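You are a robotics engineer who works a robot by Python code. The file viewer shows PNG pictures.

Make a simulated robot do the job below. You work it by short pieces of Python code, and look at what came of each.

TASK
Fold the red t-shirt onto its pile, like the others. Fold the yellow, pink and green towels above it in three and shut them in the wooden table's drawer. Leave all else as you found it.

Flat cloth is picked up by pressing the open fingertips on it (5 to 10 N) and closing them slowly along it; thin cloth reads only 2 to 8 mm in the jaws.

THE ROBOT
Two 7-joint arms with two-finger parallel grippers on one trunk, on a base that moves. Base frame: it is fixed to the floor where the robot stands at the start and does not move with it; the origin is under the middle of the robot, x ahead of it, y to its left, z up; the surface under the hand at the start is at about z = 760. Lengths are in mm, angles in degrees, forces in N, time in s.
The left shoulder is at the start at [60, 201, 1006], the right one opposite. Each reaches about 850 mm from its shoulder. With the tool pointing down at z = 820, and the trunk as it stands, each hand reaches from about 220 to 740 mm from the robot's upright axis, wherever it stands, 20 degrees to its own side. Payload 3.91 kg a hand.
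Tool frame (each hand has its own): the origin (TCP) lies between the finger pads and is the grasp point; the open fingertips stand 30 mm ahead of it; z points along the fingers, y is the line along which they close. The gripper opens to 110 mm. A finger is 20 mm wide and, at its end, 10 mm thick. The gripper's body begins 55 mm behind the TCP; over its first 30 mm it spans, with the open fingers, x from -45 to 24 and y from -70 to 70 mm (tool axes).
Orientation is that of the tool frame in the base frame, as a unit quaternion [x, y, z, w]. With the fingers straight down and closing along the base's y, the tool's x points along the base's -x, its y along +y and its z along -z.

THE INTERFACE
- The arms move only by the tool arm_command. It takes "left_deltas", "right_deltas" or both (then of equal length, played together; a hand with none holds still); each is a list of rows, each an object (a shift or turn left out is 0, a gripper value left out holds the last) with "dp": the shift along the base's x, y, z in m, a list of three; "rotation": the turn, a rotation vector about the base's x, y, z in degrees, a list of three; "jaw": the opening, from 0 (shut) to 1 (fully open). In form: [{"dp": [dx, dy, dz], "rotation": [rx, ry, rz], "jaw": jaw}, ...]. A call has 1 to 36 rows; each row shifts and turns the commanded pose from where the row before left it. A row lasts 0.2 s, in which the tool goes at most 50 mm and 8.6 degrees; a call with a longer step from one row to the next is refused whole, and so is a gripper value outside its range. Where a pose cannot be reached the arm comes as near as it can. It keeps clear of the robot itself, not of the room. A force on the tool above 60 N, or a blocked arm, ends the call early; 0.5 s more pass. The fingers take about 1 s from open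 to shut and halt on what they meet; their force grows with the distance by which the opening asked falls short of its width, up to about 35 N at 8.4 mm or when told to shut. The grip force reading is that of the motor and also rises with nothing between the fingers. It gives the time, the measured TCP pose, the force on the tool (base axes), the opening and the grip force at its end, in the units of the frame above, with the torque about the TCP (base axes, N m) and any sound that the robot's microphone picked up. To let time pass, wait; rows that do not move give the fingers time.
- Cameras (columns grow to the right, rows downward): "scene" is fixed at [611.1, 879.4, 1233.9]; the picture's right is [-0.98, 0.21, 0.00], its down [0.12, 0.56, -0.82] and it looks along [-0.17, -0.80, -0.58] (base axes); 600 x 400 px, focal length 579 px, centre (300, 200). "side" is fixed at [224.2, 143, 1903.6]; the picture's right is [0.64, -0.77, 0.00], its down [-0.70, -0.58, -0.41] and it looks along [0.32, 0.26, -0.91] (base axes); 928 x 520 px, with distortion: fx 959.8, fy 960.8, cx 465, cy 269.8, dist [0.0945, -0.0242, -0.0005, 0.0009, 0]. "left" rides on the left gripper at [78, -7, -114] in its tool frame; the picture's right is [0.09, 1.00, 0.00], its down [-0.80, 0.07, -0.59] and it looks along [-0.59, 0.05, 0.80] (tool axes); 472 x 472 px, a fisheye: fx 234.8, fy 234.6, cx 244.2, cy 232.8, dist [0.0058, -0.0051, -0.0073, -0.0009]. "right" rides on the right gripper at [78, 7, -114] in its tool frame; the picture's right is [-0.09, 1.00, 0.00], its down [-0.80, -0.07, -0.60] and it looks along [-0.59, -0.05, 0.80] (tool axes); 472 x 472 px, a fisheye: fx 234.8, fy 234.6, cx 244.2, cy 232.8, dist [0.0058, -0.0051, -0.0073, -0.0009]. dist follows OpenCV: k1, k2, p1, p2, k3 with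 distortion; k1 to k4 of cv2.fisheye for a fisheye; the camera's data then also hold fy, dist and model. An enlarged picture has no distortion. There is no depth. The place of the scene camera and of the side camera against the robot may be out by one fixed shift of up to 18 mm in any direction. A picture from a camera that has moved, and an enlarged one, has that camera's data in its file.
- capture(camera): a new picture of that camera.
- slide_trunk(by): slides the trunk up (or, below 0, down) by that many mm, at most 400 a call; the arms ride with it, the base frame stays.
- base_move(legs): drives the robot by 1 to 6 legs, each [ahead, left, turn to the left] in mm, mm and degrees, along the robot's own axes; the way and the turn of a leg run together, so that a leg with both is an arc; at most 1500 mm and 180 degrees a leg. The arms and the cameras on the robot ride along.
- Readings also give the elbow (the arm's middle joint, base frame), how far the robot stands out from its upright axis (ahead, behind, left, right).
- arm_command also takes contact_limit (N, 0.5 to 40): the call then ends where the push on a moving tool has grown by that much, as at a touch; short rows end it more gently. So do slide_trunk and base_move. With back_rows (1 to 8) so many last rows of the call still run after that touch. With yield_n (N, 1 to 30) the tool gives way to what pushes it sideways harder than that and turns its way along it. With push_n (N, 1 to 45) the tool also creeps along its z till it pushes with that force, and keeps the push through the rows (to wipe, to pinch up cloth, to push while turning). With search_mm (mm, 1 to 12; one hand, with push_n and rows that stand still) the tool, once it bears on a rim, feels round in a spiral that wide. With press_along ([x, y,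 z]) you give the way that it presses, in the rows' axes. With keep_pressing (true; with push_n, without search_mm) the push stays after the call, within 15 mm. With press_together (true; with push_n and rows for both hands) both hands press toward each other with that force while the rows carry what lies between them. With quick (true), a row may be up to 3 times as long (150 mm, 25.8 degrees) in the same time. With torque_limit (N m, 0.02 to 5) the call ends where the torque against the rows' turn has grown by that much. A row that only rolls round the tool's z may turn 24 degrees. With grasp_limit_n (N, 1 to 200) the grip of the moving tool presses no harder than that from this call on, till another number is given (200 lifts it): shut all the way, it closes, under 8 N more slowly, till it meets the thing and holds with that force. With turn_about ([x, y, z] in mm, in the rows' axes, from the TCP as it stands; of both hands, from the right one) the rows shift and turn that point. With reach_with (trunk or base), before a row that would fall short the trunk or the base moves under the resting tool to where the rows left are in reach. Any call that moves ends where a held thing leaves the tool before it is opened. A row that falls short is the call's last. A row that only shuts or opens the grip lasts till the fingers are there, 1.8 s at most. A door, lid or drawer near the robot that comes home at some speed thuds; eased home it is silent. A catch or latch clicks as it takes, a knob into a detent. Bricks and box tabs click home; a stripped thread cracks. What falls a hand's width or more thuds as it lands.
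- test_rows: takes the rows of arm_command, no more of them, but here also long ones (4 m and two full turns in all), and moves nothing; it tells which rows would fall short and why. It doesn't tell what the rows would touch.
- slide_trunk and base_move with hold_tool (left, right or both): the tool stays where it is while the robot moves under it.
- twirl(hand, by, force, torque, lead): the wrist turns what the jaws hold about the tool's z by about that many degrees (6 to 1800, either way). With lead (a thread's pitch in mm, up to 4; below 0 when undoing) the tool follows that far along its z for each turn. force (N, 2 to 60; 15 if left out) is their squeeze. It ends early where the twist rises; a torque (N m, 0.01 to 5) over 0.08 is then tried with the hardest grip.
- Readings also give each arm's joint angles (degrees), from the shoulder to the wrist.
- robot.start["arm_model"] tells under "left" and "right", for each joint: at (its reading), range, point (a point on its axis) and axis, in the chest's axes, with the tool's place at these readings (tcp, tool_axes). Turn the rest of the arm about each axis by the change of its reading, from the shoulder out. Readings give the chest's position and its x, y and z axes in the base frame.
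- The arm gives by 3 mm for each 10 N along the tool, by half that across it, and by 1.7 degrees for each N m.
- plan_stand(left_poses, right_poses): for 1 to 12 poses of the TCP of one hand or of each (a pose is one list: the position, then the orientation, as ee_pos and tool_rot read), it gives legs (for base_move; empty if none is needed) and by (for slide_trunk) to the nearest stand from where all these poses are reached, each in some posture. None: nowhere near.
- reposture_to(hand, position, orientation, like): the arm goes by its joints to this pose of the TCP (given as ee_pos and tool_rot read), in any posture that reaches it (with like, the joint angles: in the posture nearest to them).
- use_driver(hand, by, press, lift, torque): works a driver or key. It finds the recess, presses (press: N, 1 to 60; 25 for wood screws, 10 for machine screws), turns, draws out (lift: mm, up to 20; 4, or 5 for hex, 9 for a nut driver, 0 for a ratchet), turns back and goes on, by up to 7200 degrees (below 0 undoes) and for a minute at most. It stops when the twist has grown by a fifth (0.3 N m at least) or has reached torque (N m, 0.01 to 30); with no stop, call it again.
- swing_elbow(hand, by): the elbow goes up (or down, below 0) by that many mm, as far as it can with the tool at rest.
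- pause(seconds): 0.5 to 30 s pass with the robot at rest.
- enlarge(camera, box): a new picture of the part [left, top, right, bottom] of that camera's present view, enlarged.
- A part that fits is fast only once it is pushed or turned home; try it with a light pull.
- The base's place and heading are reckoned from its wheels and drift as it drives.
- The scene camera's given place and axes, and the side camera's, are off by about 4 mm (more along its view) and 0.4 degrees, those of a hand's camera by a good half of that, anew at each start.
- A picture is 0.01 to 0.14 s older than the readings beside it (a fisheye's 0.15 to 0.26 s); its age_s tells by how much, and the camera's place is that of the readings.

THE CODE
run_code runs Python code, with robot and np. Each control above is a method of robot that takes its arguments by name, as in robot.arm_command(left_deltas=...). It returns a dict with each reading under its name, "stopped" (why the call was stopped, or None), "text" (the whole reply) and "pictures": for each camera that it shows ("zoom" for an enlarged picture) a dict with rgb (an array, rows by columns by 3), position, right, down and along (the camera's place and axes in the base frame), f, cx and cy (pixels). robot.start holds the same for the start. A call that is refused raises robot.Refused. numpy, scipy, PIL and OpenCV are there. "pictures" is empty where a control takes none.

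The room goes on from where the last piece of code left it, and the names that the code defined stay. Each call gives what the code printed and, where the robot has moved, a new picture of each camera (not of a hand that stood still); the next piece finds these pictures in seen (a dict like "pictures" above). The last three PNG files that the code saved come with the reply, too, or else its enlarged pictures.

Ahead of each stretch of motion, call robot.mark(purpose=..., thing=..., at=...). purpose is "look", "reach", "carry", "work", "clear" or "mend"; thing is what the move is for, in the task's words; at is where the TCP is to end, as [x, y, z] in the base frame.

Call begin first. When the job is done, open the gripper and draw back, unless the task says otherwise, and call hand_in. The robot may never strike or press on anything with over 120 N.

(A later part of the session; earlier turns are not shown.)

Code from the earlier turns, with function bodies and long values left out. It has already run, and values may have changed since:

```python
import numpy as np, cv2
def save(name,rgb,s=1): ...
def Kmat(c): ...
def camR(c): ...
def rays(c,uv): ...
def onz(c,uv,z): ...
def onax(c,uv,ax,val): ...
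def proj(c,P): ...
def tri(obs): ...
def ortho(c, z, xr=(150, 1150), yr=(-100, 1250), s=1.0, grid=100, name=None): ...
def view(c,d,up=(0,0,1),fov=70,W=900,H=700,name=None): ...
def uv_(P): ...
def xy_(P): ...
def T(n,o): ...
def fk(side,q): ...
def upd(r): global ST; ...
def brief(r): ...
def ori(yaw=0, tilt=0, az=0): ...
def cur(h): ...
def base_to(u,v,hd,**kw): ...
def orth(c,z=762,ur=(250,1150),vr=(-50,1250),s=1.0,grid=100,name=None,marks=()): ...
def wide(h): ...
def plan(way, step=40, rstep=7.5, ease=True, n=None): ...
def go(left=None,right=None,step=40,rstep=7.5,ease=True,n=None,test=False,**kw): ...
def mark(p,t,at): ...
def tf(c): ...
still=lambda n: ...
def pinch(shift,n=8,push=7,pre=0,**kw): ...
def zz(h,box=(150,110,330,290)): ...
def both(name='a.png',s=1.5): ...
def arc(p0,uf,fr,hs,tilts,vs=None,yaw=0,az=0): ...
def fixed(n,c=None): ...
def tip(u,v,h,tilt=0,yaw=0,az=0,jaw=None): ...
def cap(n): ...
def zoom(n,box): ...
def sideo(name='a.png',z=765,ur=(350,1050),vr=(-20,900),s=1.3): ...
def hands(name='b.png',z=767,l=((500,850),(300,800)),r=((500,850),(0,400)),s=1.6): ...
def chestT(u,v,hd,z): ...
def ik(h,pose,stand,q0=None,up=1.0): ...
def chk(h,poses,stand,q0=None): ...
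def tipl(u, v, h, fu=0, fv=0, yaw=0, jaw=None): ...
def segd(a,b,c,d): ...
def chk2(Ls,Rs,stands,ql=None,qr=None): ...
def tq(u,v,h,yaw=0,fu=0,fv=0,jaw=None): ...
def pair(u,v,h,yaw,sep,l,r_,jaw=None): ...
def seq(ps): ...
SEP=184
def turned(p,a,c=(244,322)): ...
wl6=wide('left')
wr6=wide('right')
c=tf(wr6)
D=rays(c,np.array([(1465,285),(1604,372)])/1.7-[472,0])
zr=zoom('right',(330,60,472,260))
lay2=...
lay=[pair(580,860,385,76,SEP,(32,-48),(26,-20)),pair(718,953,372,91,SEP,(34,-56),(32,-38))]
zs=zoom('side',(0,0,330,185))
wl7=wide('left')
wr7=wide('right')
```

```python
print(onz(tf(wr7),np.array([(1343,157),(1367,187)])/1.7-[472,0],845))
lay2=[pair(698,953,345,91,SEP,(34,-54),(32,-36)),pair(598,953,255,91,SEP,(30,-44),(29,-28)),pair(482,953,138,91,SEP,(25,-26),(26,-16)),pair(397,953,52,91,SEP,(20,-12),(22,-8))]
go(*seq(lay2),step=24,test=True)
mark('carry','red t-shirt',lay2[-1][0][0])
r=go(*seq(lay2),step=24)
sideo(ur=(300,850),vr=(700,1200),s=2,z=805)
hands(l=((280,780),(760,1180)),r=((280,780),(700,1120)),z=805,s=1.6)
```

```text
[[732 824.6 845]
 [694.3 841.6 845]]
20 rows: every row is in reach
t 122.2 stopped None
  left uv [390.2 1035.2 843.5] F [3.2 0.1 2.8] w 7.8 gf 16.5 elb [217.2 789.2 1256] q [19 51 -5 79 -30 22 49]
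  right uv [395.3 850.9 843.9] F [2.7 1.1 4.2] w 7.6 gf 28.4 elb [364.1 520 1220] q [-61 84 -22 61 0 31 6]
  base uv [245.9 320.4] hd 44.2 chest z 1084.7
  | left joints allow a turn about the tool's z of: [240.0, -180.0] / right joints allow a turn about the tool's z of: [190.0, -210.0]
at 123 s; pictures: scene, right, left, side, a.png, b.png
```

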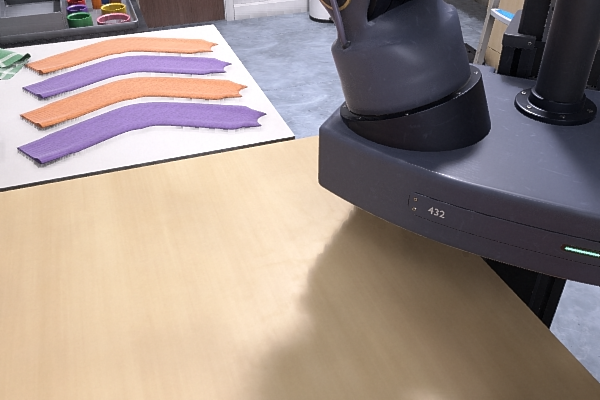

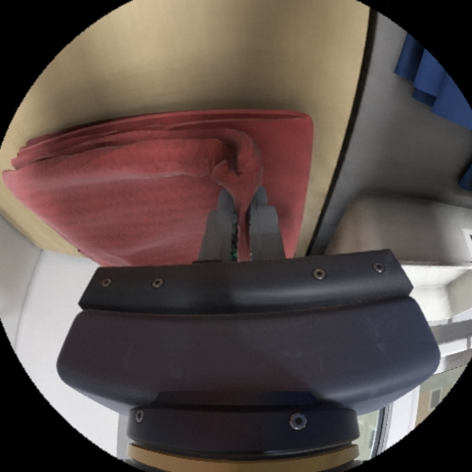

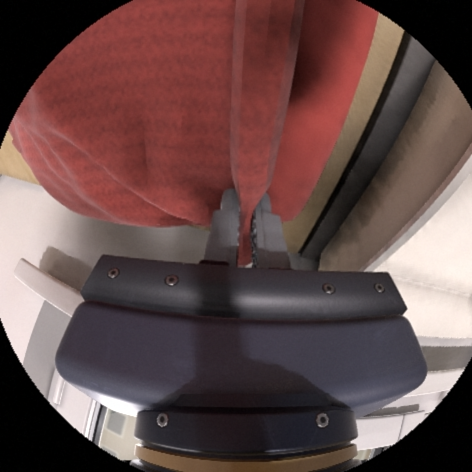

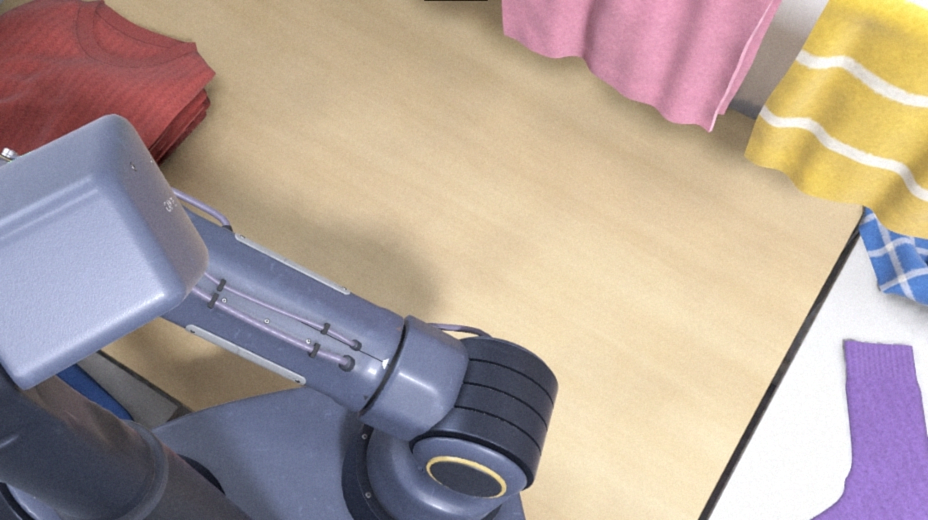

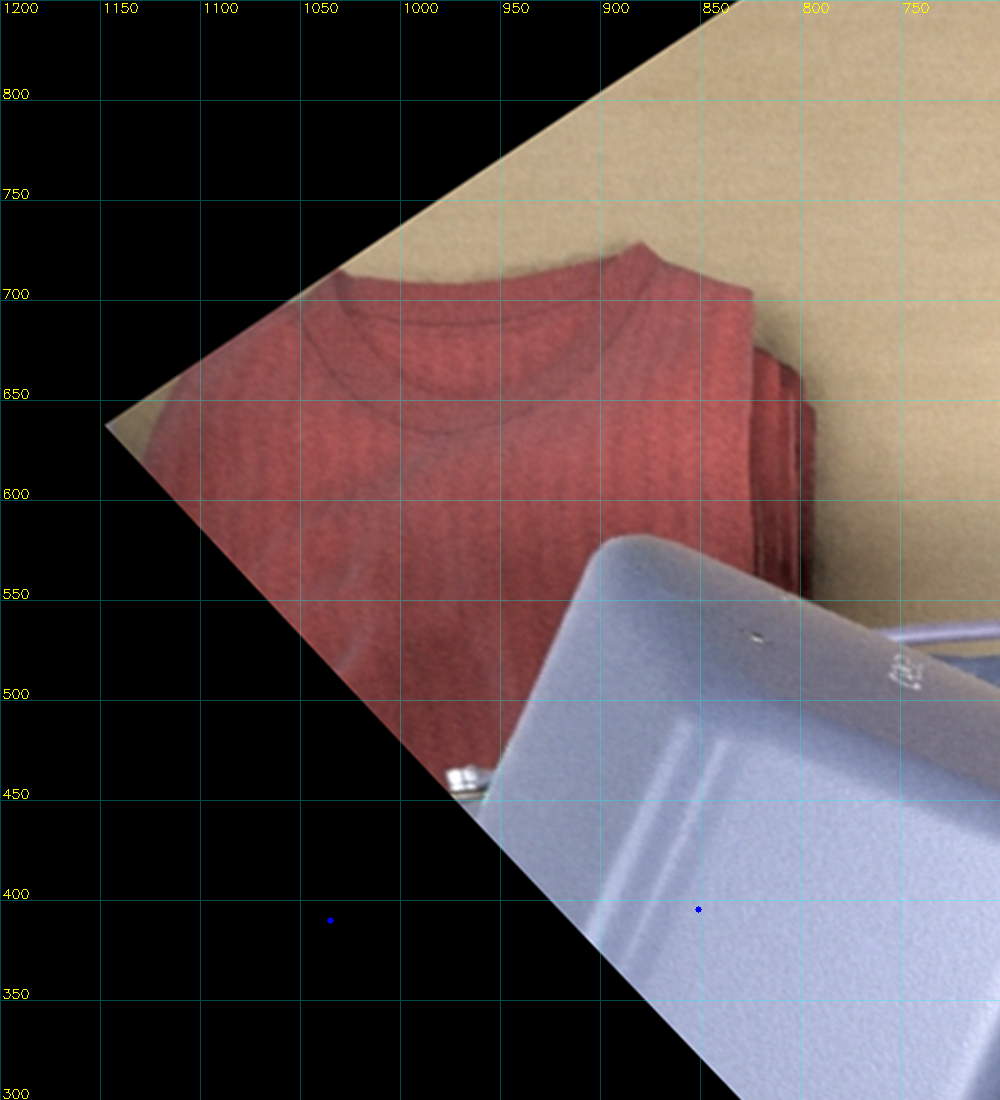

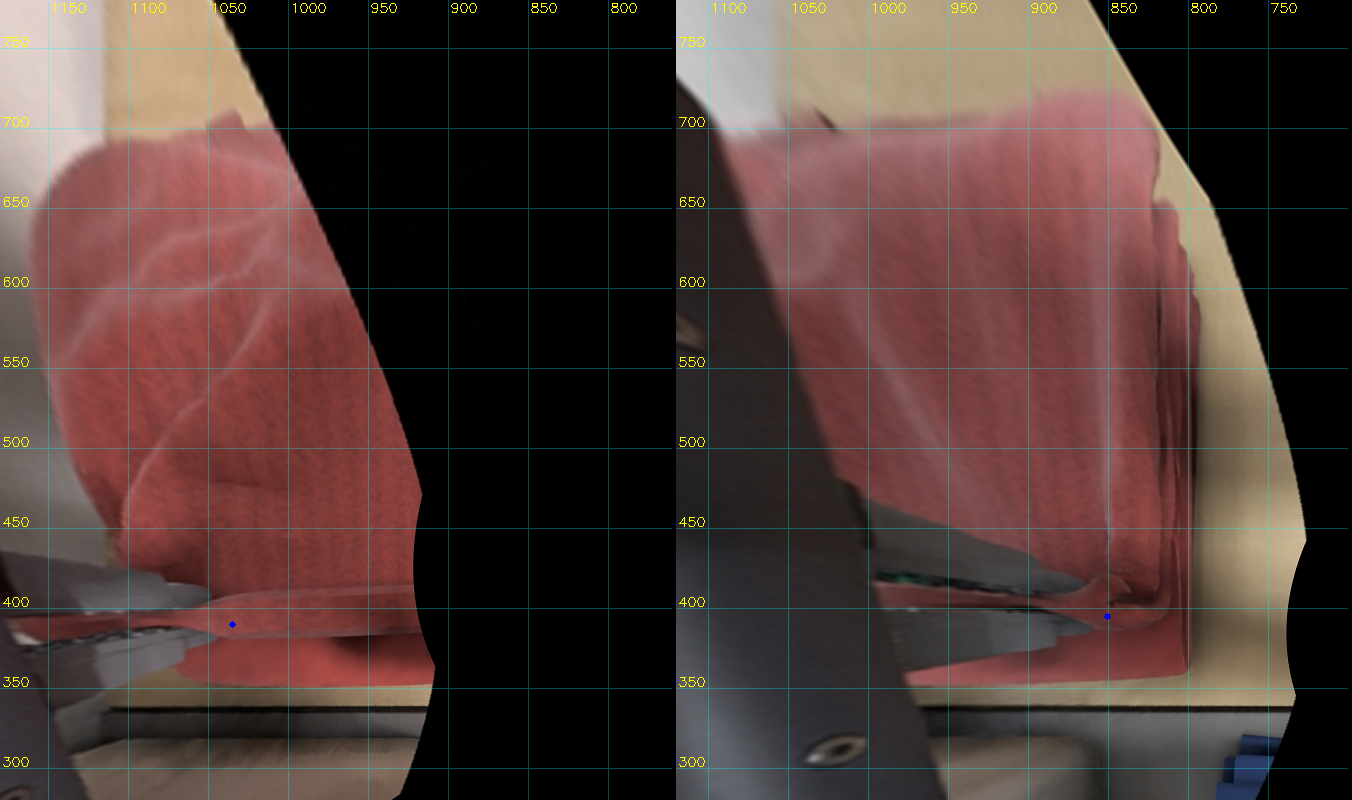

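```python
mark('carry','red t-shirt',pair(380,949,58,91,SEP,(20,-10),(22,-8))[0][0])
r=go(*seq([pair(394,952,60,91,SEP,(20,-11),(22,-8)),pair(379,948,60,91,SEP,(20,-10),(22,-8))]),step=10)
sideo(ur=(300,850),vr=(700,1200),s=2,z=815)
hands(l=((280,780),(760,1180)),r=((280,780),(700,1120)),z=805,s=1.6)
both('c.png')
```

```text
t 124.1 stopped None
  left uv [371.5 1029.7 849.2] F [1.8 -0.2 0.5] w 7.6 gf 15.9 elb [212.4 782.8 1267] q [19 48 -7 82 -31 22 49]
  right uv [376.7 844.2 848.2] F [0.9 0.8 0.6] w 7.2 gf 28.2 elb [354.4 515.1 1226] q [-62 83 -22 63 1 31 8]
  base uv [245.8 320.4] hd 44.2 chest z 1084.6
  | left joints allow a turn about the tool's z of: [240.0, -180.0] / right joints allow a turn about the tool's z of: [190.0, -210.0]
at 124 s; pictures: scene, right, left, side, a.png, b.png, c.png
```

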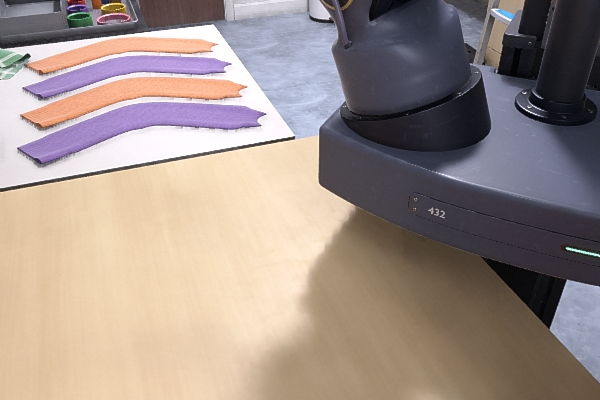

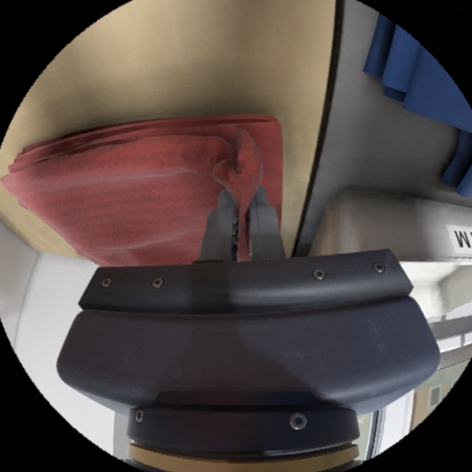

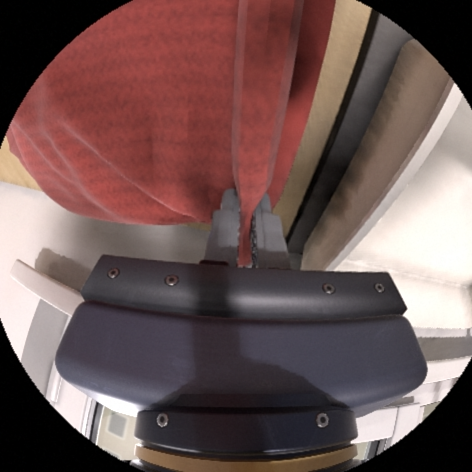

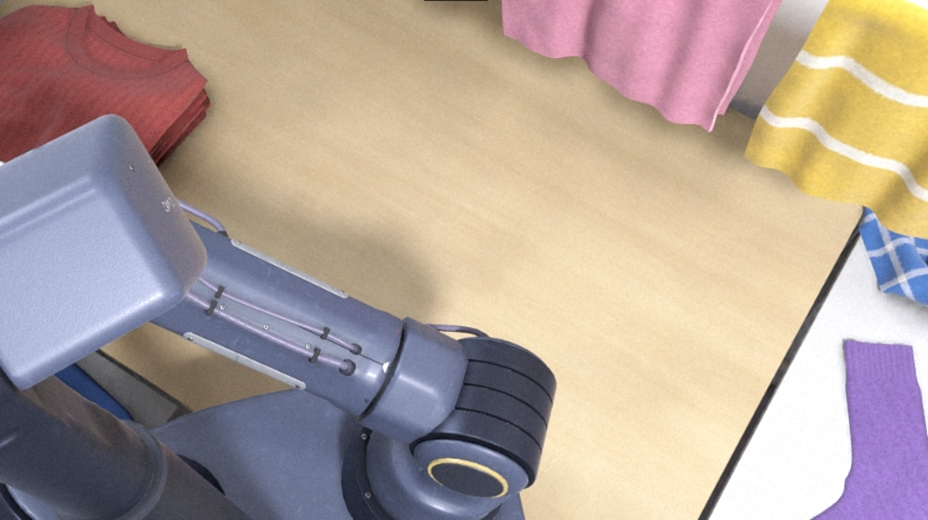

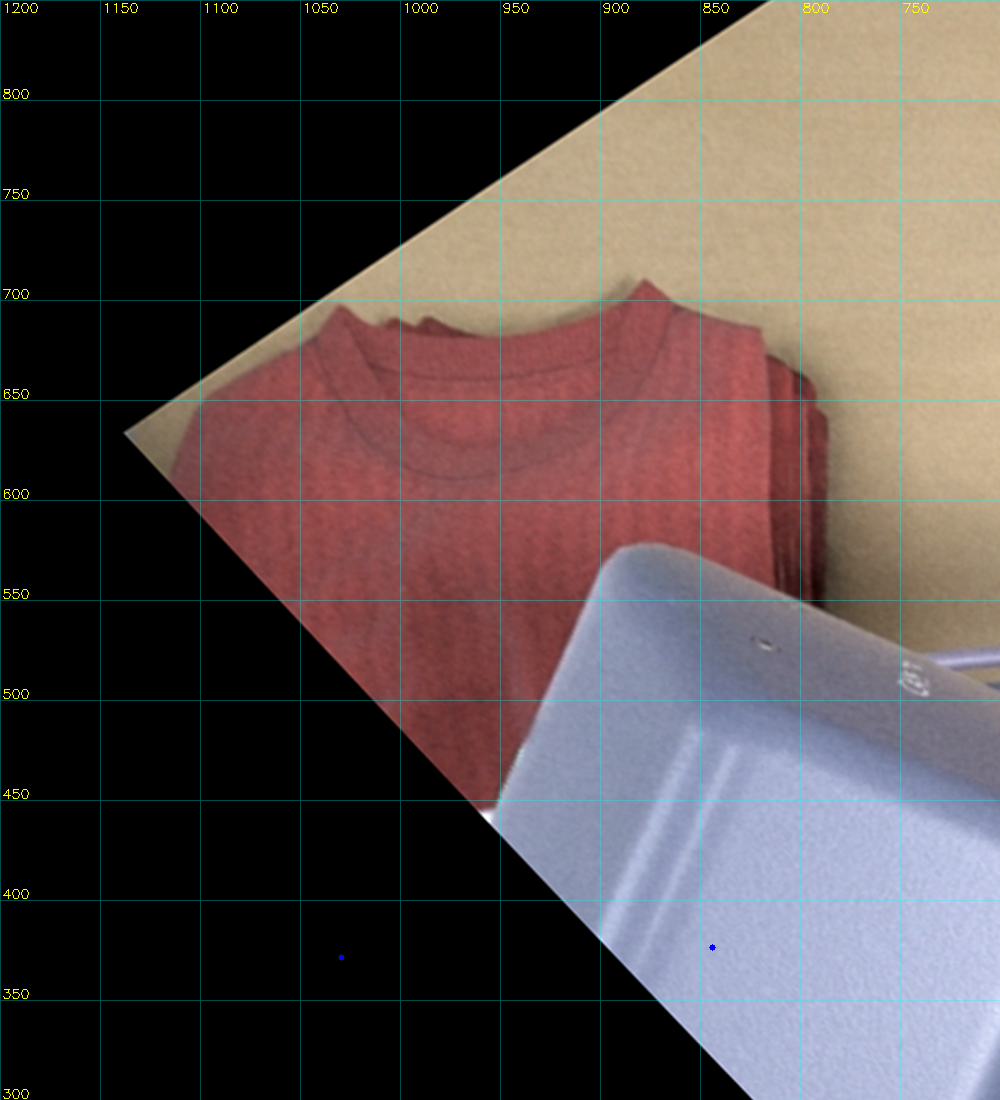

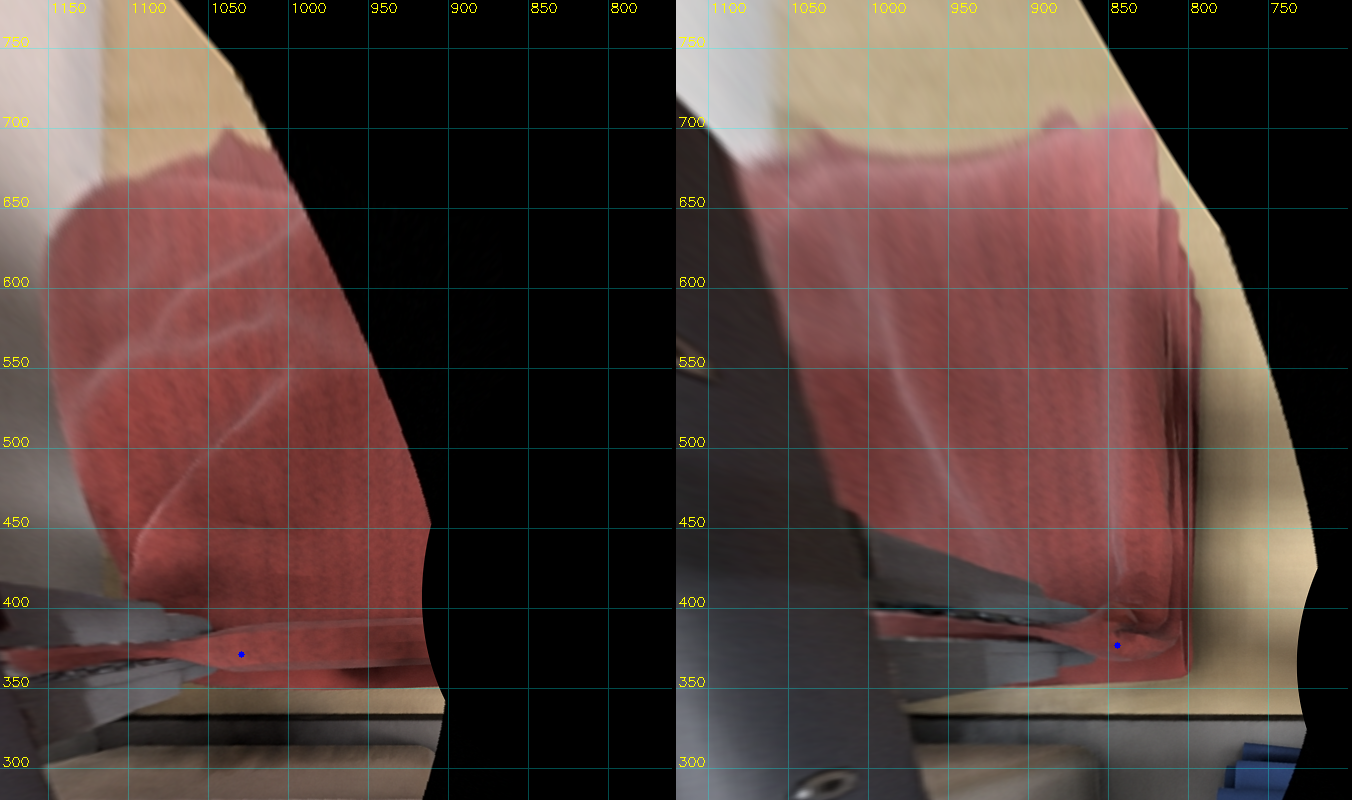

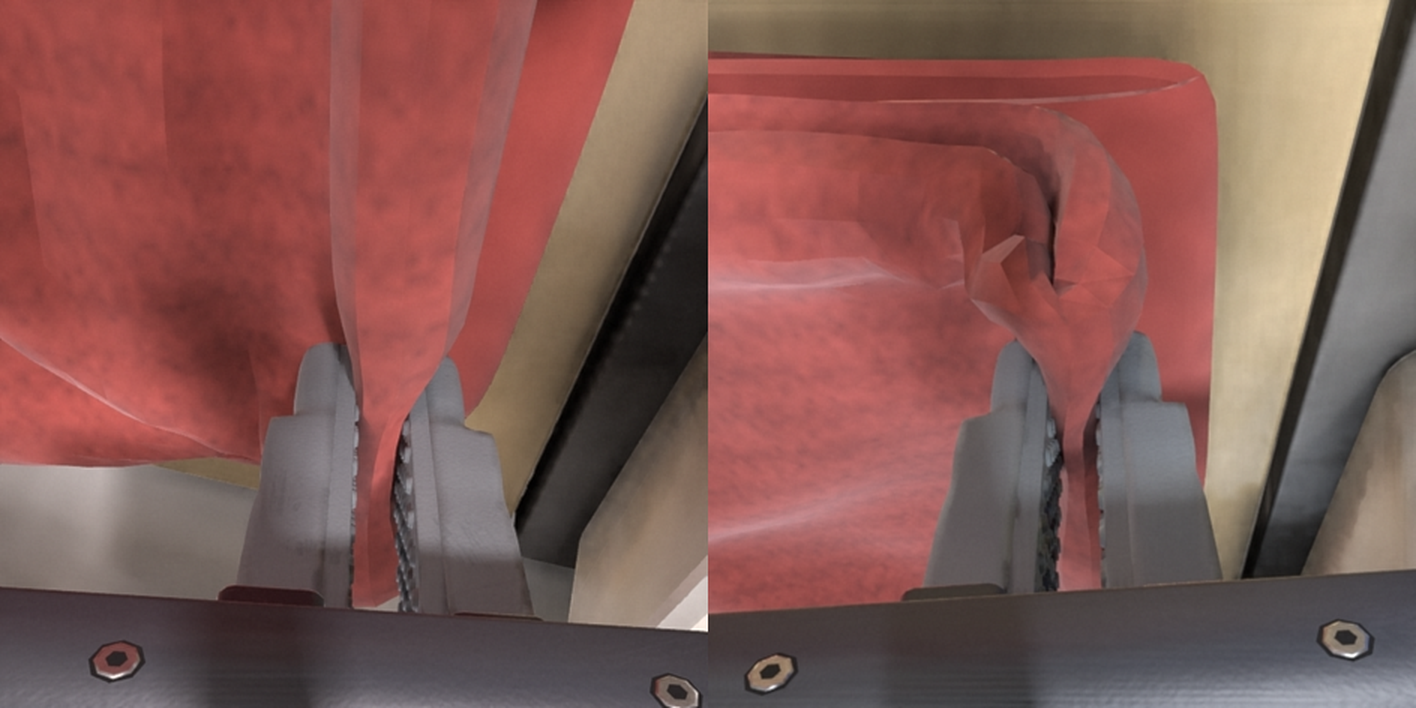

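```python
mark('clear','red t-shirt',pair(385,930,170,91,SEP,(15,-10),(18,-8))[0][0])
r=go(*seq([pair(377,948,66,91,SEP,(20,-10),(22,-8),26),pair(374,948,78,91,SEP,(20,-10),(22,-8),50)]),n=5,ease=False)
r=go(*seq([pair(380,945,115,91,SEP,(18,-10),(20,-8),50),pair(420,920,175,91,SEP,(15,-15),(18,-8),50)]),step=28)
sideo(ur=(300,850),vr=(700,1200),s=2,z=815)
hands(l=((280,780),(760,1180)),r=((280,780),(700,1120)),z=812,s=1.6)
wl8=wide('left'); wr8=wide('right'); save('c.png',np.hstack([wl8['rgb'],wr8['rgb']]),1.7)
```

```text
t 126.3 stopped None
  left uv [367.5 1029.4 867.9] F [1.2 0 0.4] w 50.0 gf 0.1 elb [203.6 776.8 1279] q [19 46 -6 83 -30 24 48]
  right uv [371.5 844.3 867.5] F [0 0.1 -0.3] w 49.8 gf 0.0 elb [349.6 508.7 1236] q [-64 81 -23 63 0 33 8]
  base uv [245.9 320.4] hd 44.2 chest z 1084.6
  | left joints allow a turn about the tool's z of: [240.0, -180.0] / right joints allow a turn about the tool's z of: [190.0, -210.0]
t 127.9 stopped None
  left uv [411.5 1003.7 965.3] F [1.1 0.3 0.6] w 50.0 gf 0.1 elb [183.6 746 1320] q [17 37 1 81 -23 37 44]
  right uv [417.4 818.8 966.4] F [0 0.3 -0.1] w 49.8 gf 0.1 elb [386.5 473.9 1301] q [-62 67 -22 67 -1 45 2]
  base uv [245.9 320.4] hd 44.2 chest z 1084.6
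  | left joints allow a turn about the tool's z of: [240.0, -170.0] / right joints allow a turn about the tool's z of: [200.0, -200.0]
at 128 s; pictures: scene, right, left, side, a.png, b.png, c.png
```

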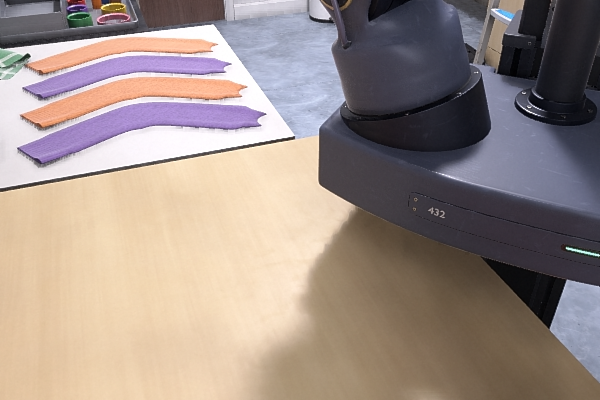

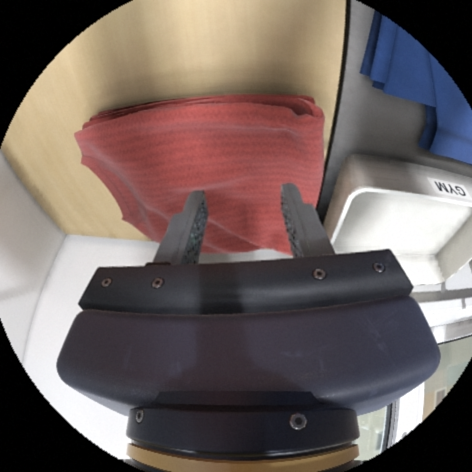

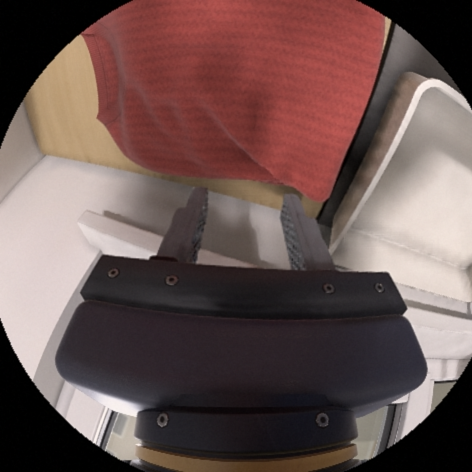

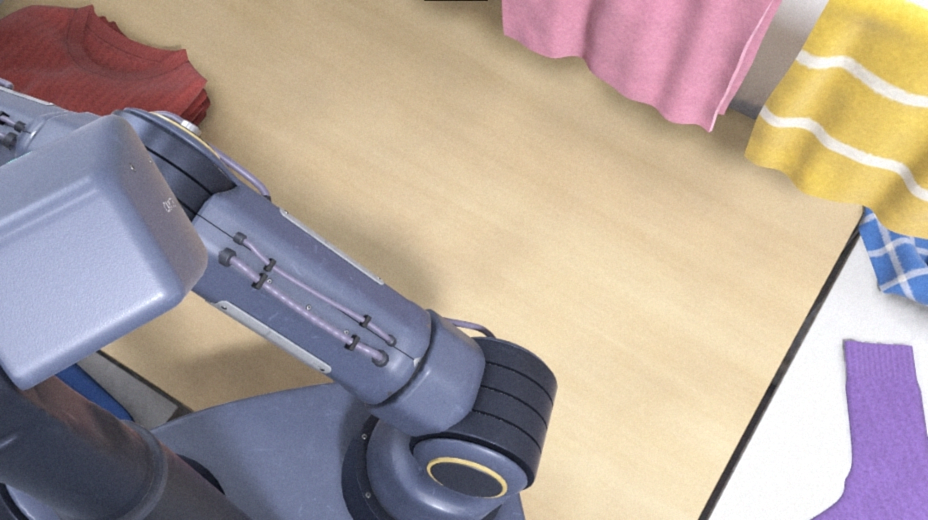

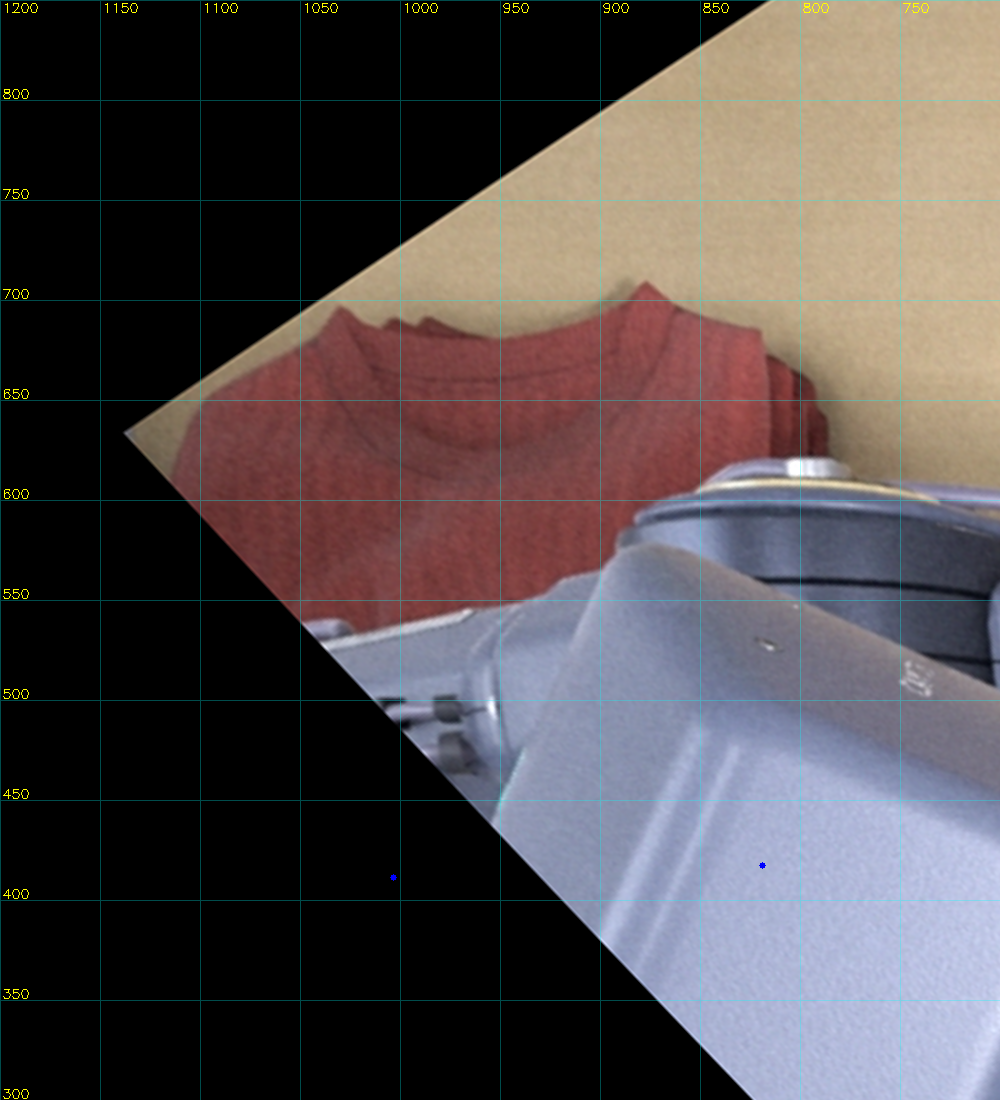

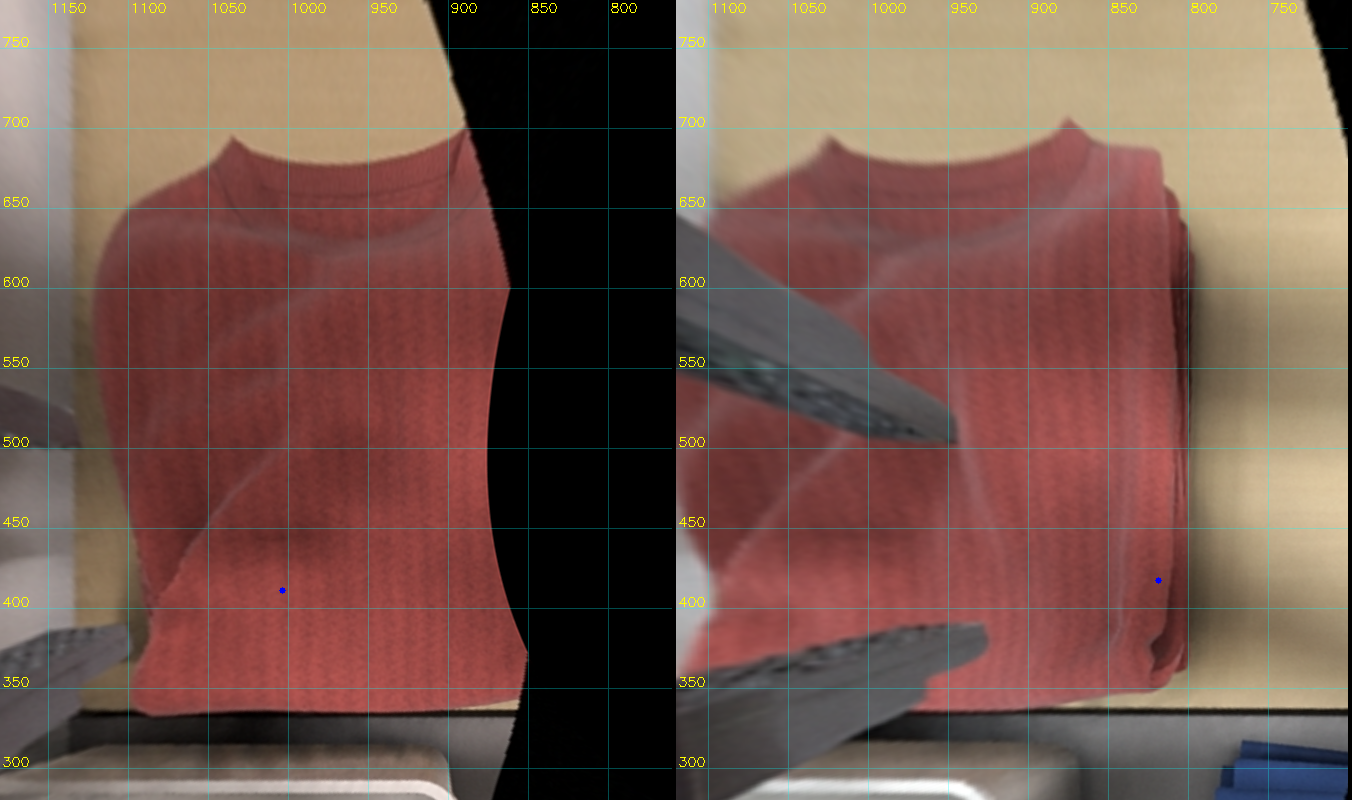

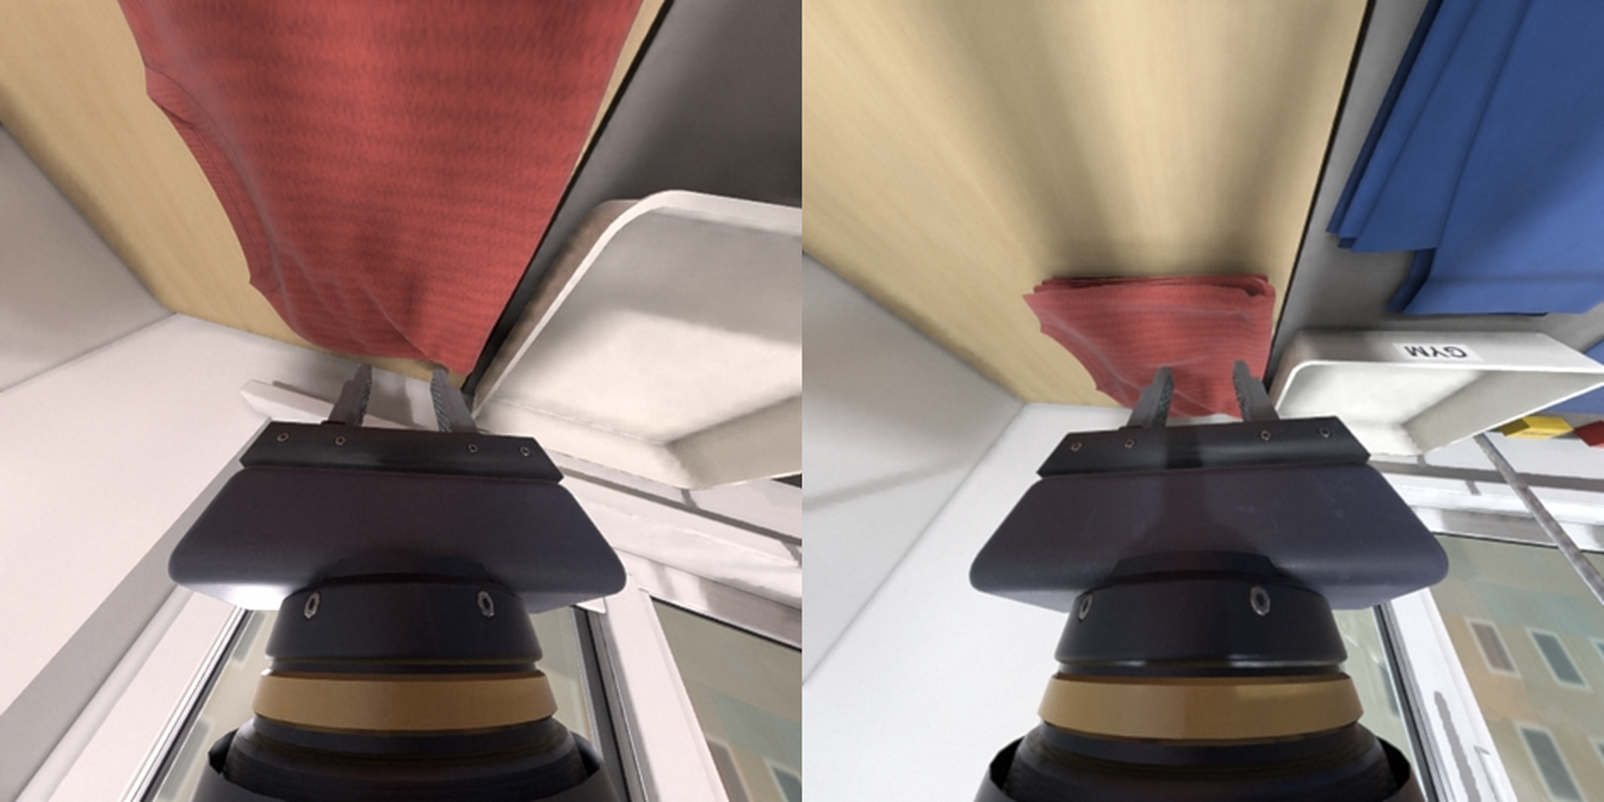

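```python
za=zoom('left',(70,10,330,270)); zb=zoom('right',(60,70,340,350)); zc=zoom('side',(0,0,230,130))
save('a.png',za['rgb'],2); save('b.png',zb['rgb'],2); save('c.png',zc['rgb'],1.3)
```

```text
at 128 s; pictures: a.png, b.png, c.png
```

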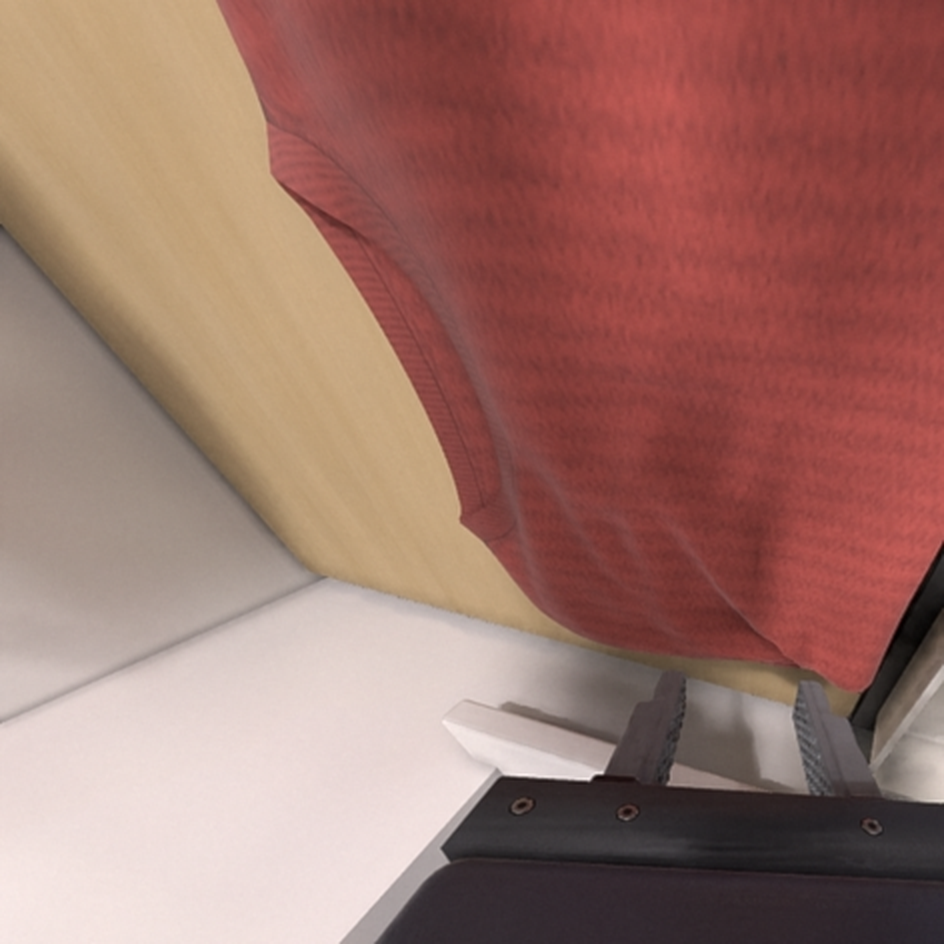

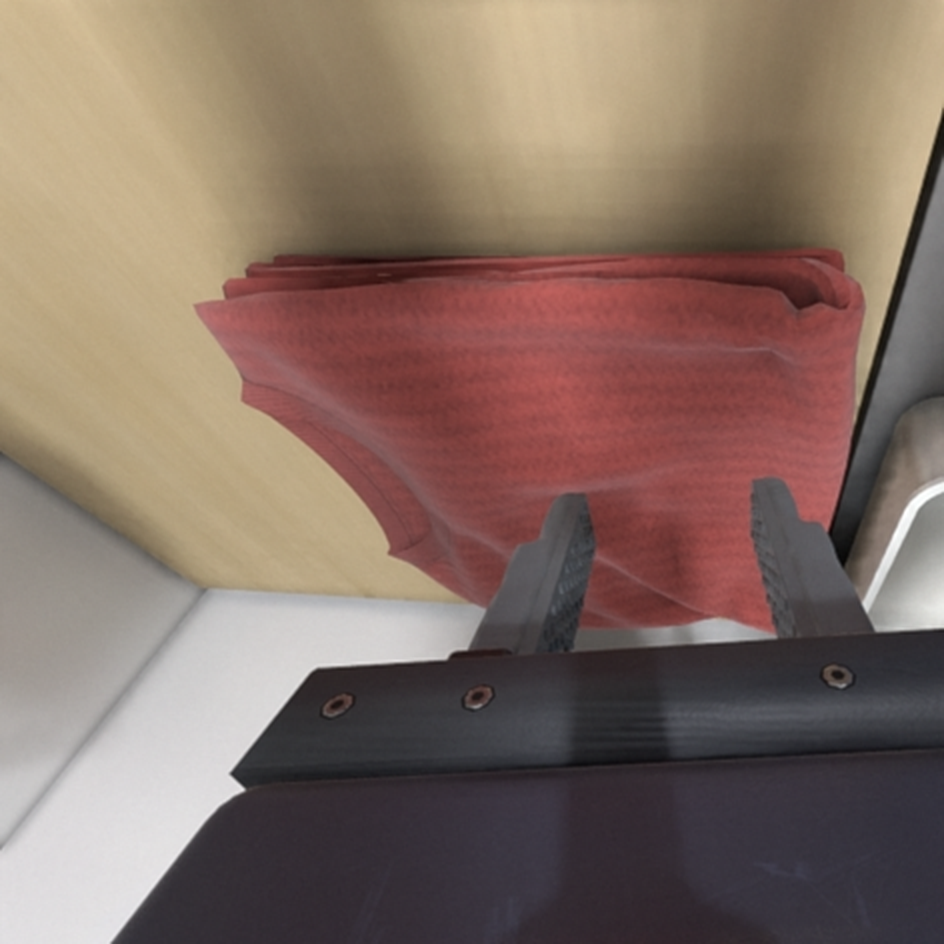

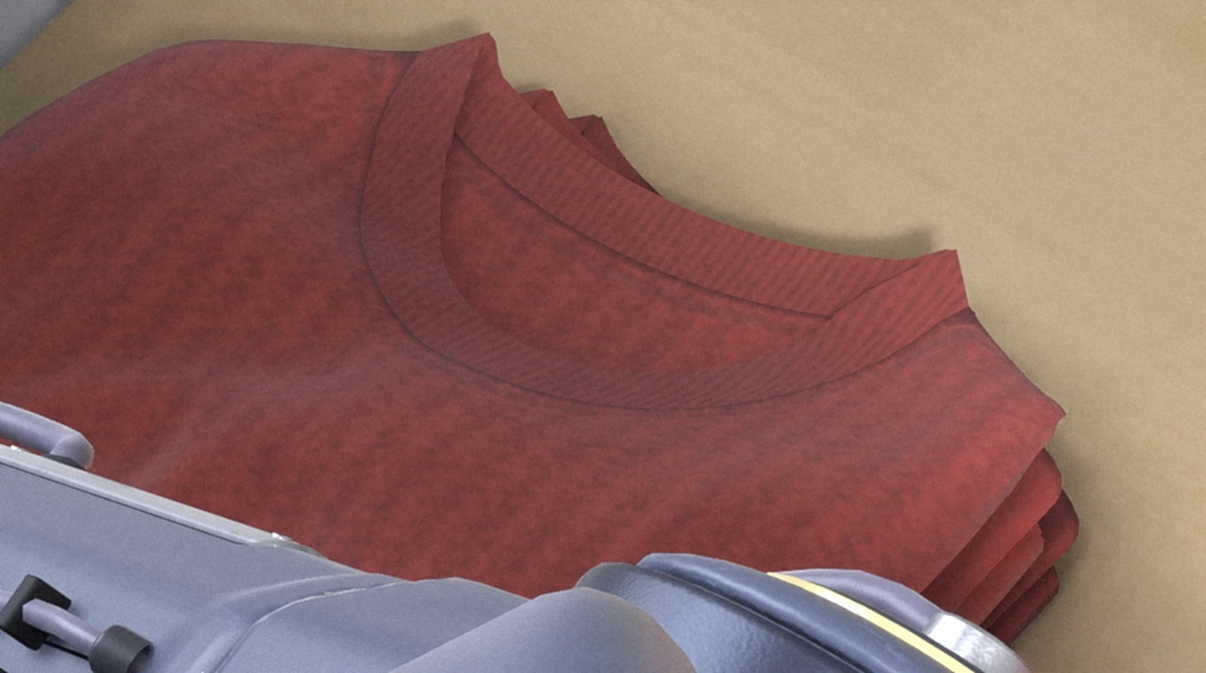

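```python
Lk=[tq(450,1040,235,40,28,5,50),tq(440,1092,250,-8,35,0,50)]
Rk=[tq(470,760,215,70,15,0,50),tq(500,700,230,55,15,0,50)]
chk2(Lk,Rk,(246,320,44.2,1085)); go(Lk,Rk,test=True)
```

```text
err 0 0 gap 235 (np.int64(1), np.int64(1)) Lelb [169 751 1316] Lwr [377 955 1204] Relb [410 428 1347] Rwr [449 703 1204] qL [21 37 13 74 -33 41 -4] qR [-61 56 -27 79 5 48 14]
err 0 0 gap 307 (np.int64(0), np.int64(2)) Lelb [182 825 1186] Lwr [306 1111 1205] Relb [399 388 1375] Rwr [465 650 1219] qL [33 61 36 22 -16 84 -75] qR [-67 49 -35 91 5 46 25]
15 rows: every row is in reach
at 128 s; pictures: scene, side
```

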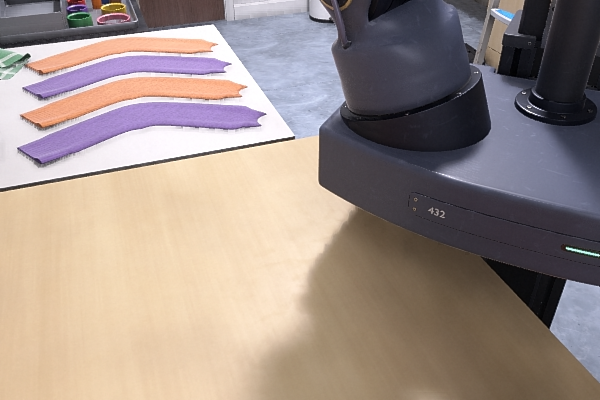

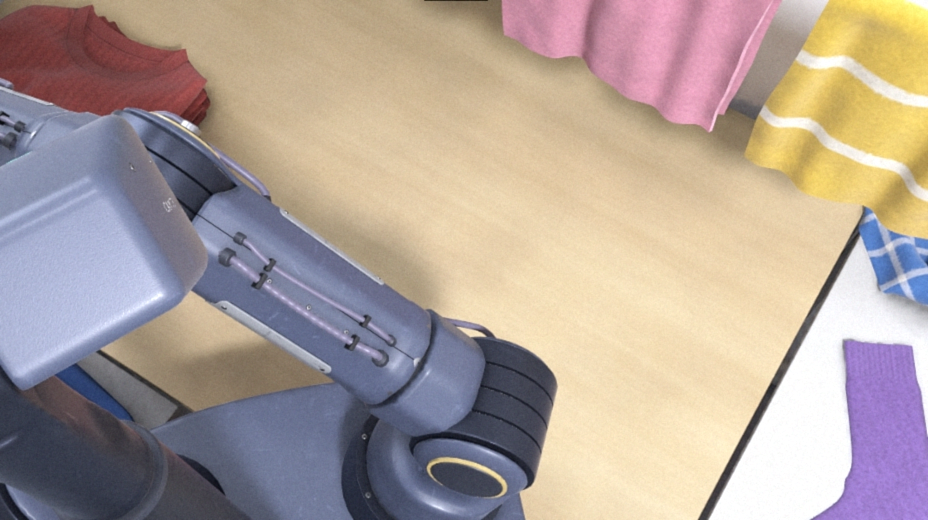

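```python
Lk=[tq(450,1040,235,40,28,5,50),tq(440,1086,250,-8,35,0,50)]
mark('look','red t-shirt',Lk[-1][0])
r=go(Lk,Rk)
orth(cap('left'),z=800,ur=(280,780),vr=(760,1220),s=2,grid=50,name='a.png')
za=zoom('left',(110,0,350,240)); save('b.png',za['rgb'],2); print(uv_(za['position']))
```

```text
t 131.8 stopped None
  left uv [423.3 1088.3 1036.8] F [0.3 0.4 1] w 50.0 gf 0.1 elb [162.2 825.3 1197] q [36 58 40 30 -20 80 -73]
  right uv [496.1 693.8 1020.6] F [0.2 0.1 -0.2] w 49.8 gf 0.0 elb [398.7 385.7 1377] q [-67 48 -36 92 5 46 25]
  base uv [245.9 320.4] hd 44.2 chest z 1085.7
  | left joints allow a turn about the tool's z of: [100.0, -250.0] / right joints allow a turn about the tool's z of: [180.0, -240.0]
[294.4 1098.9 1085.8]
at 132 s; pictures: scene, right, left, side, a.png, b.png
```

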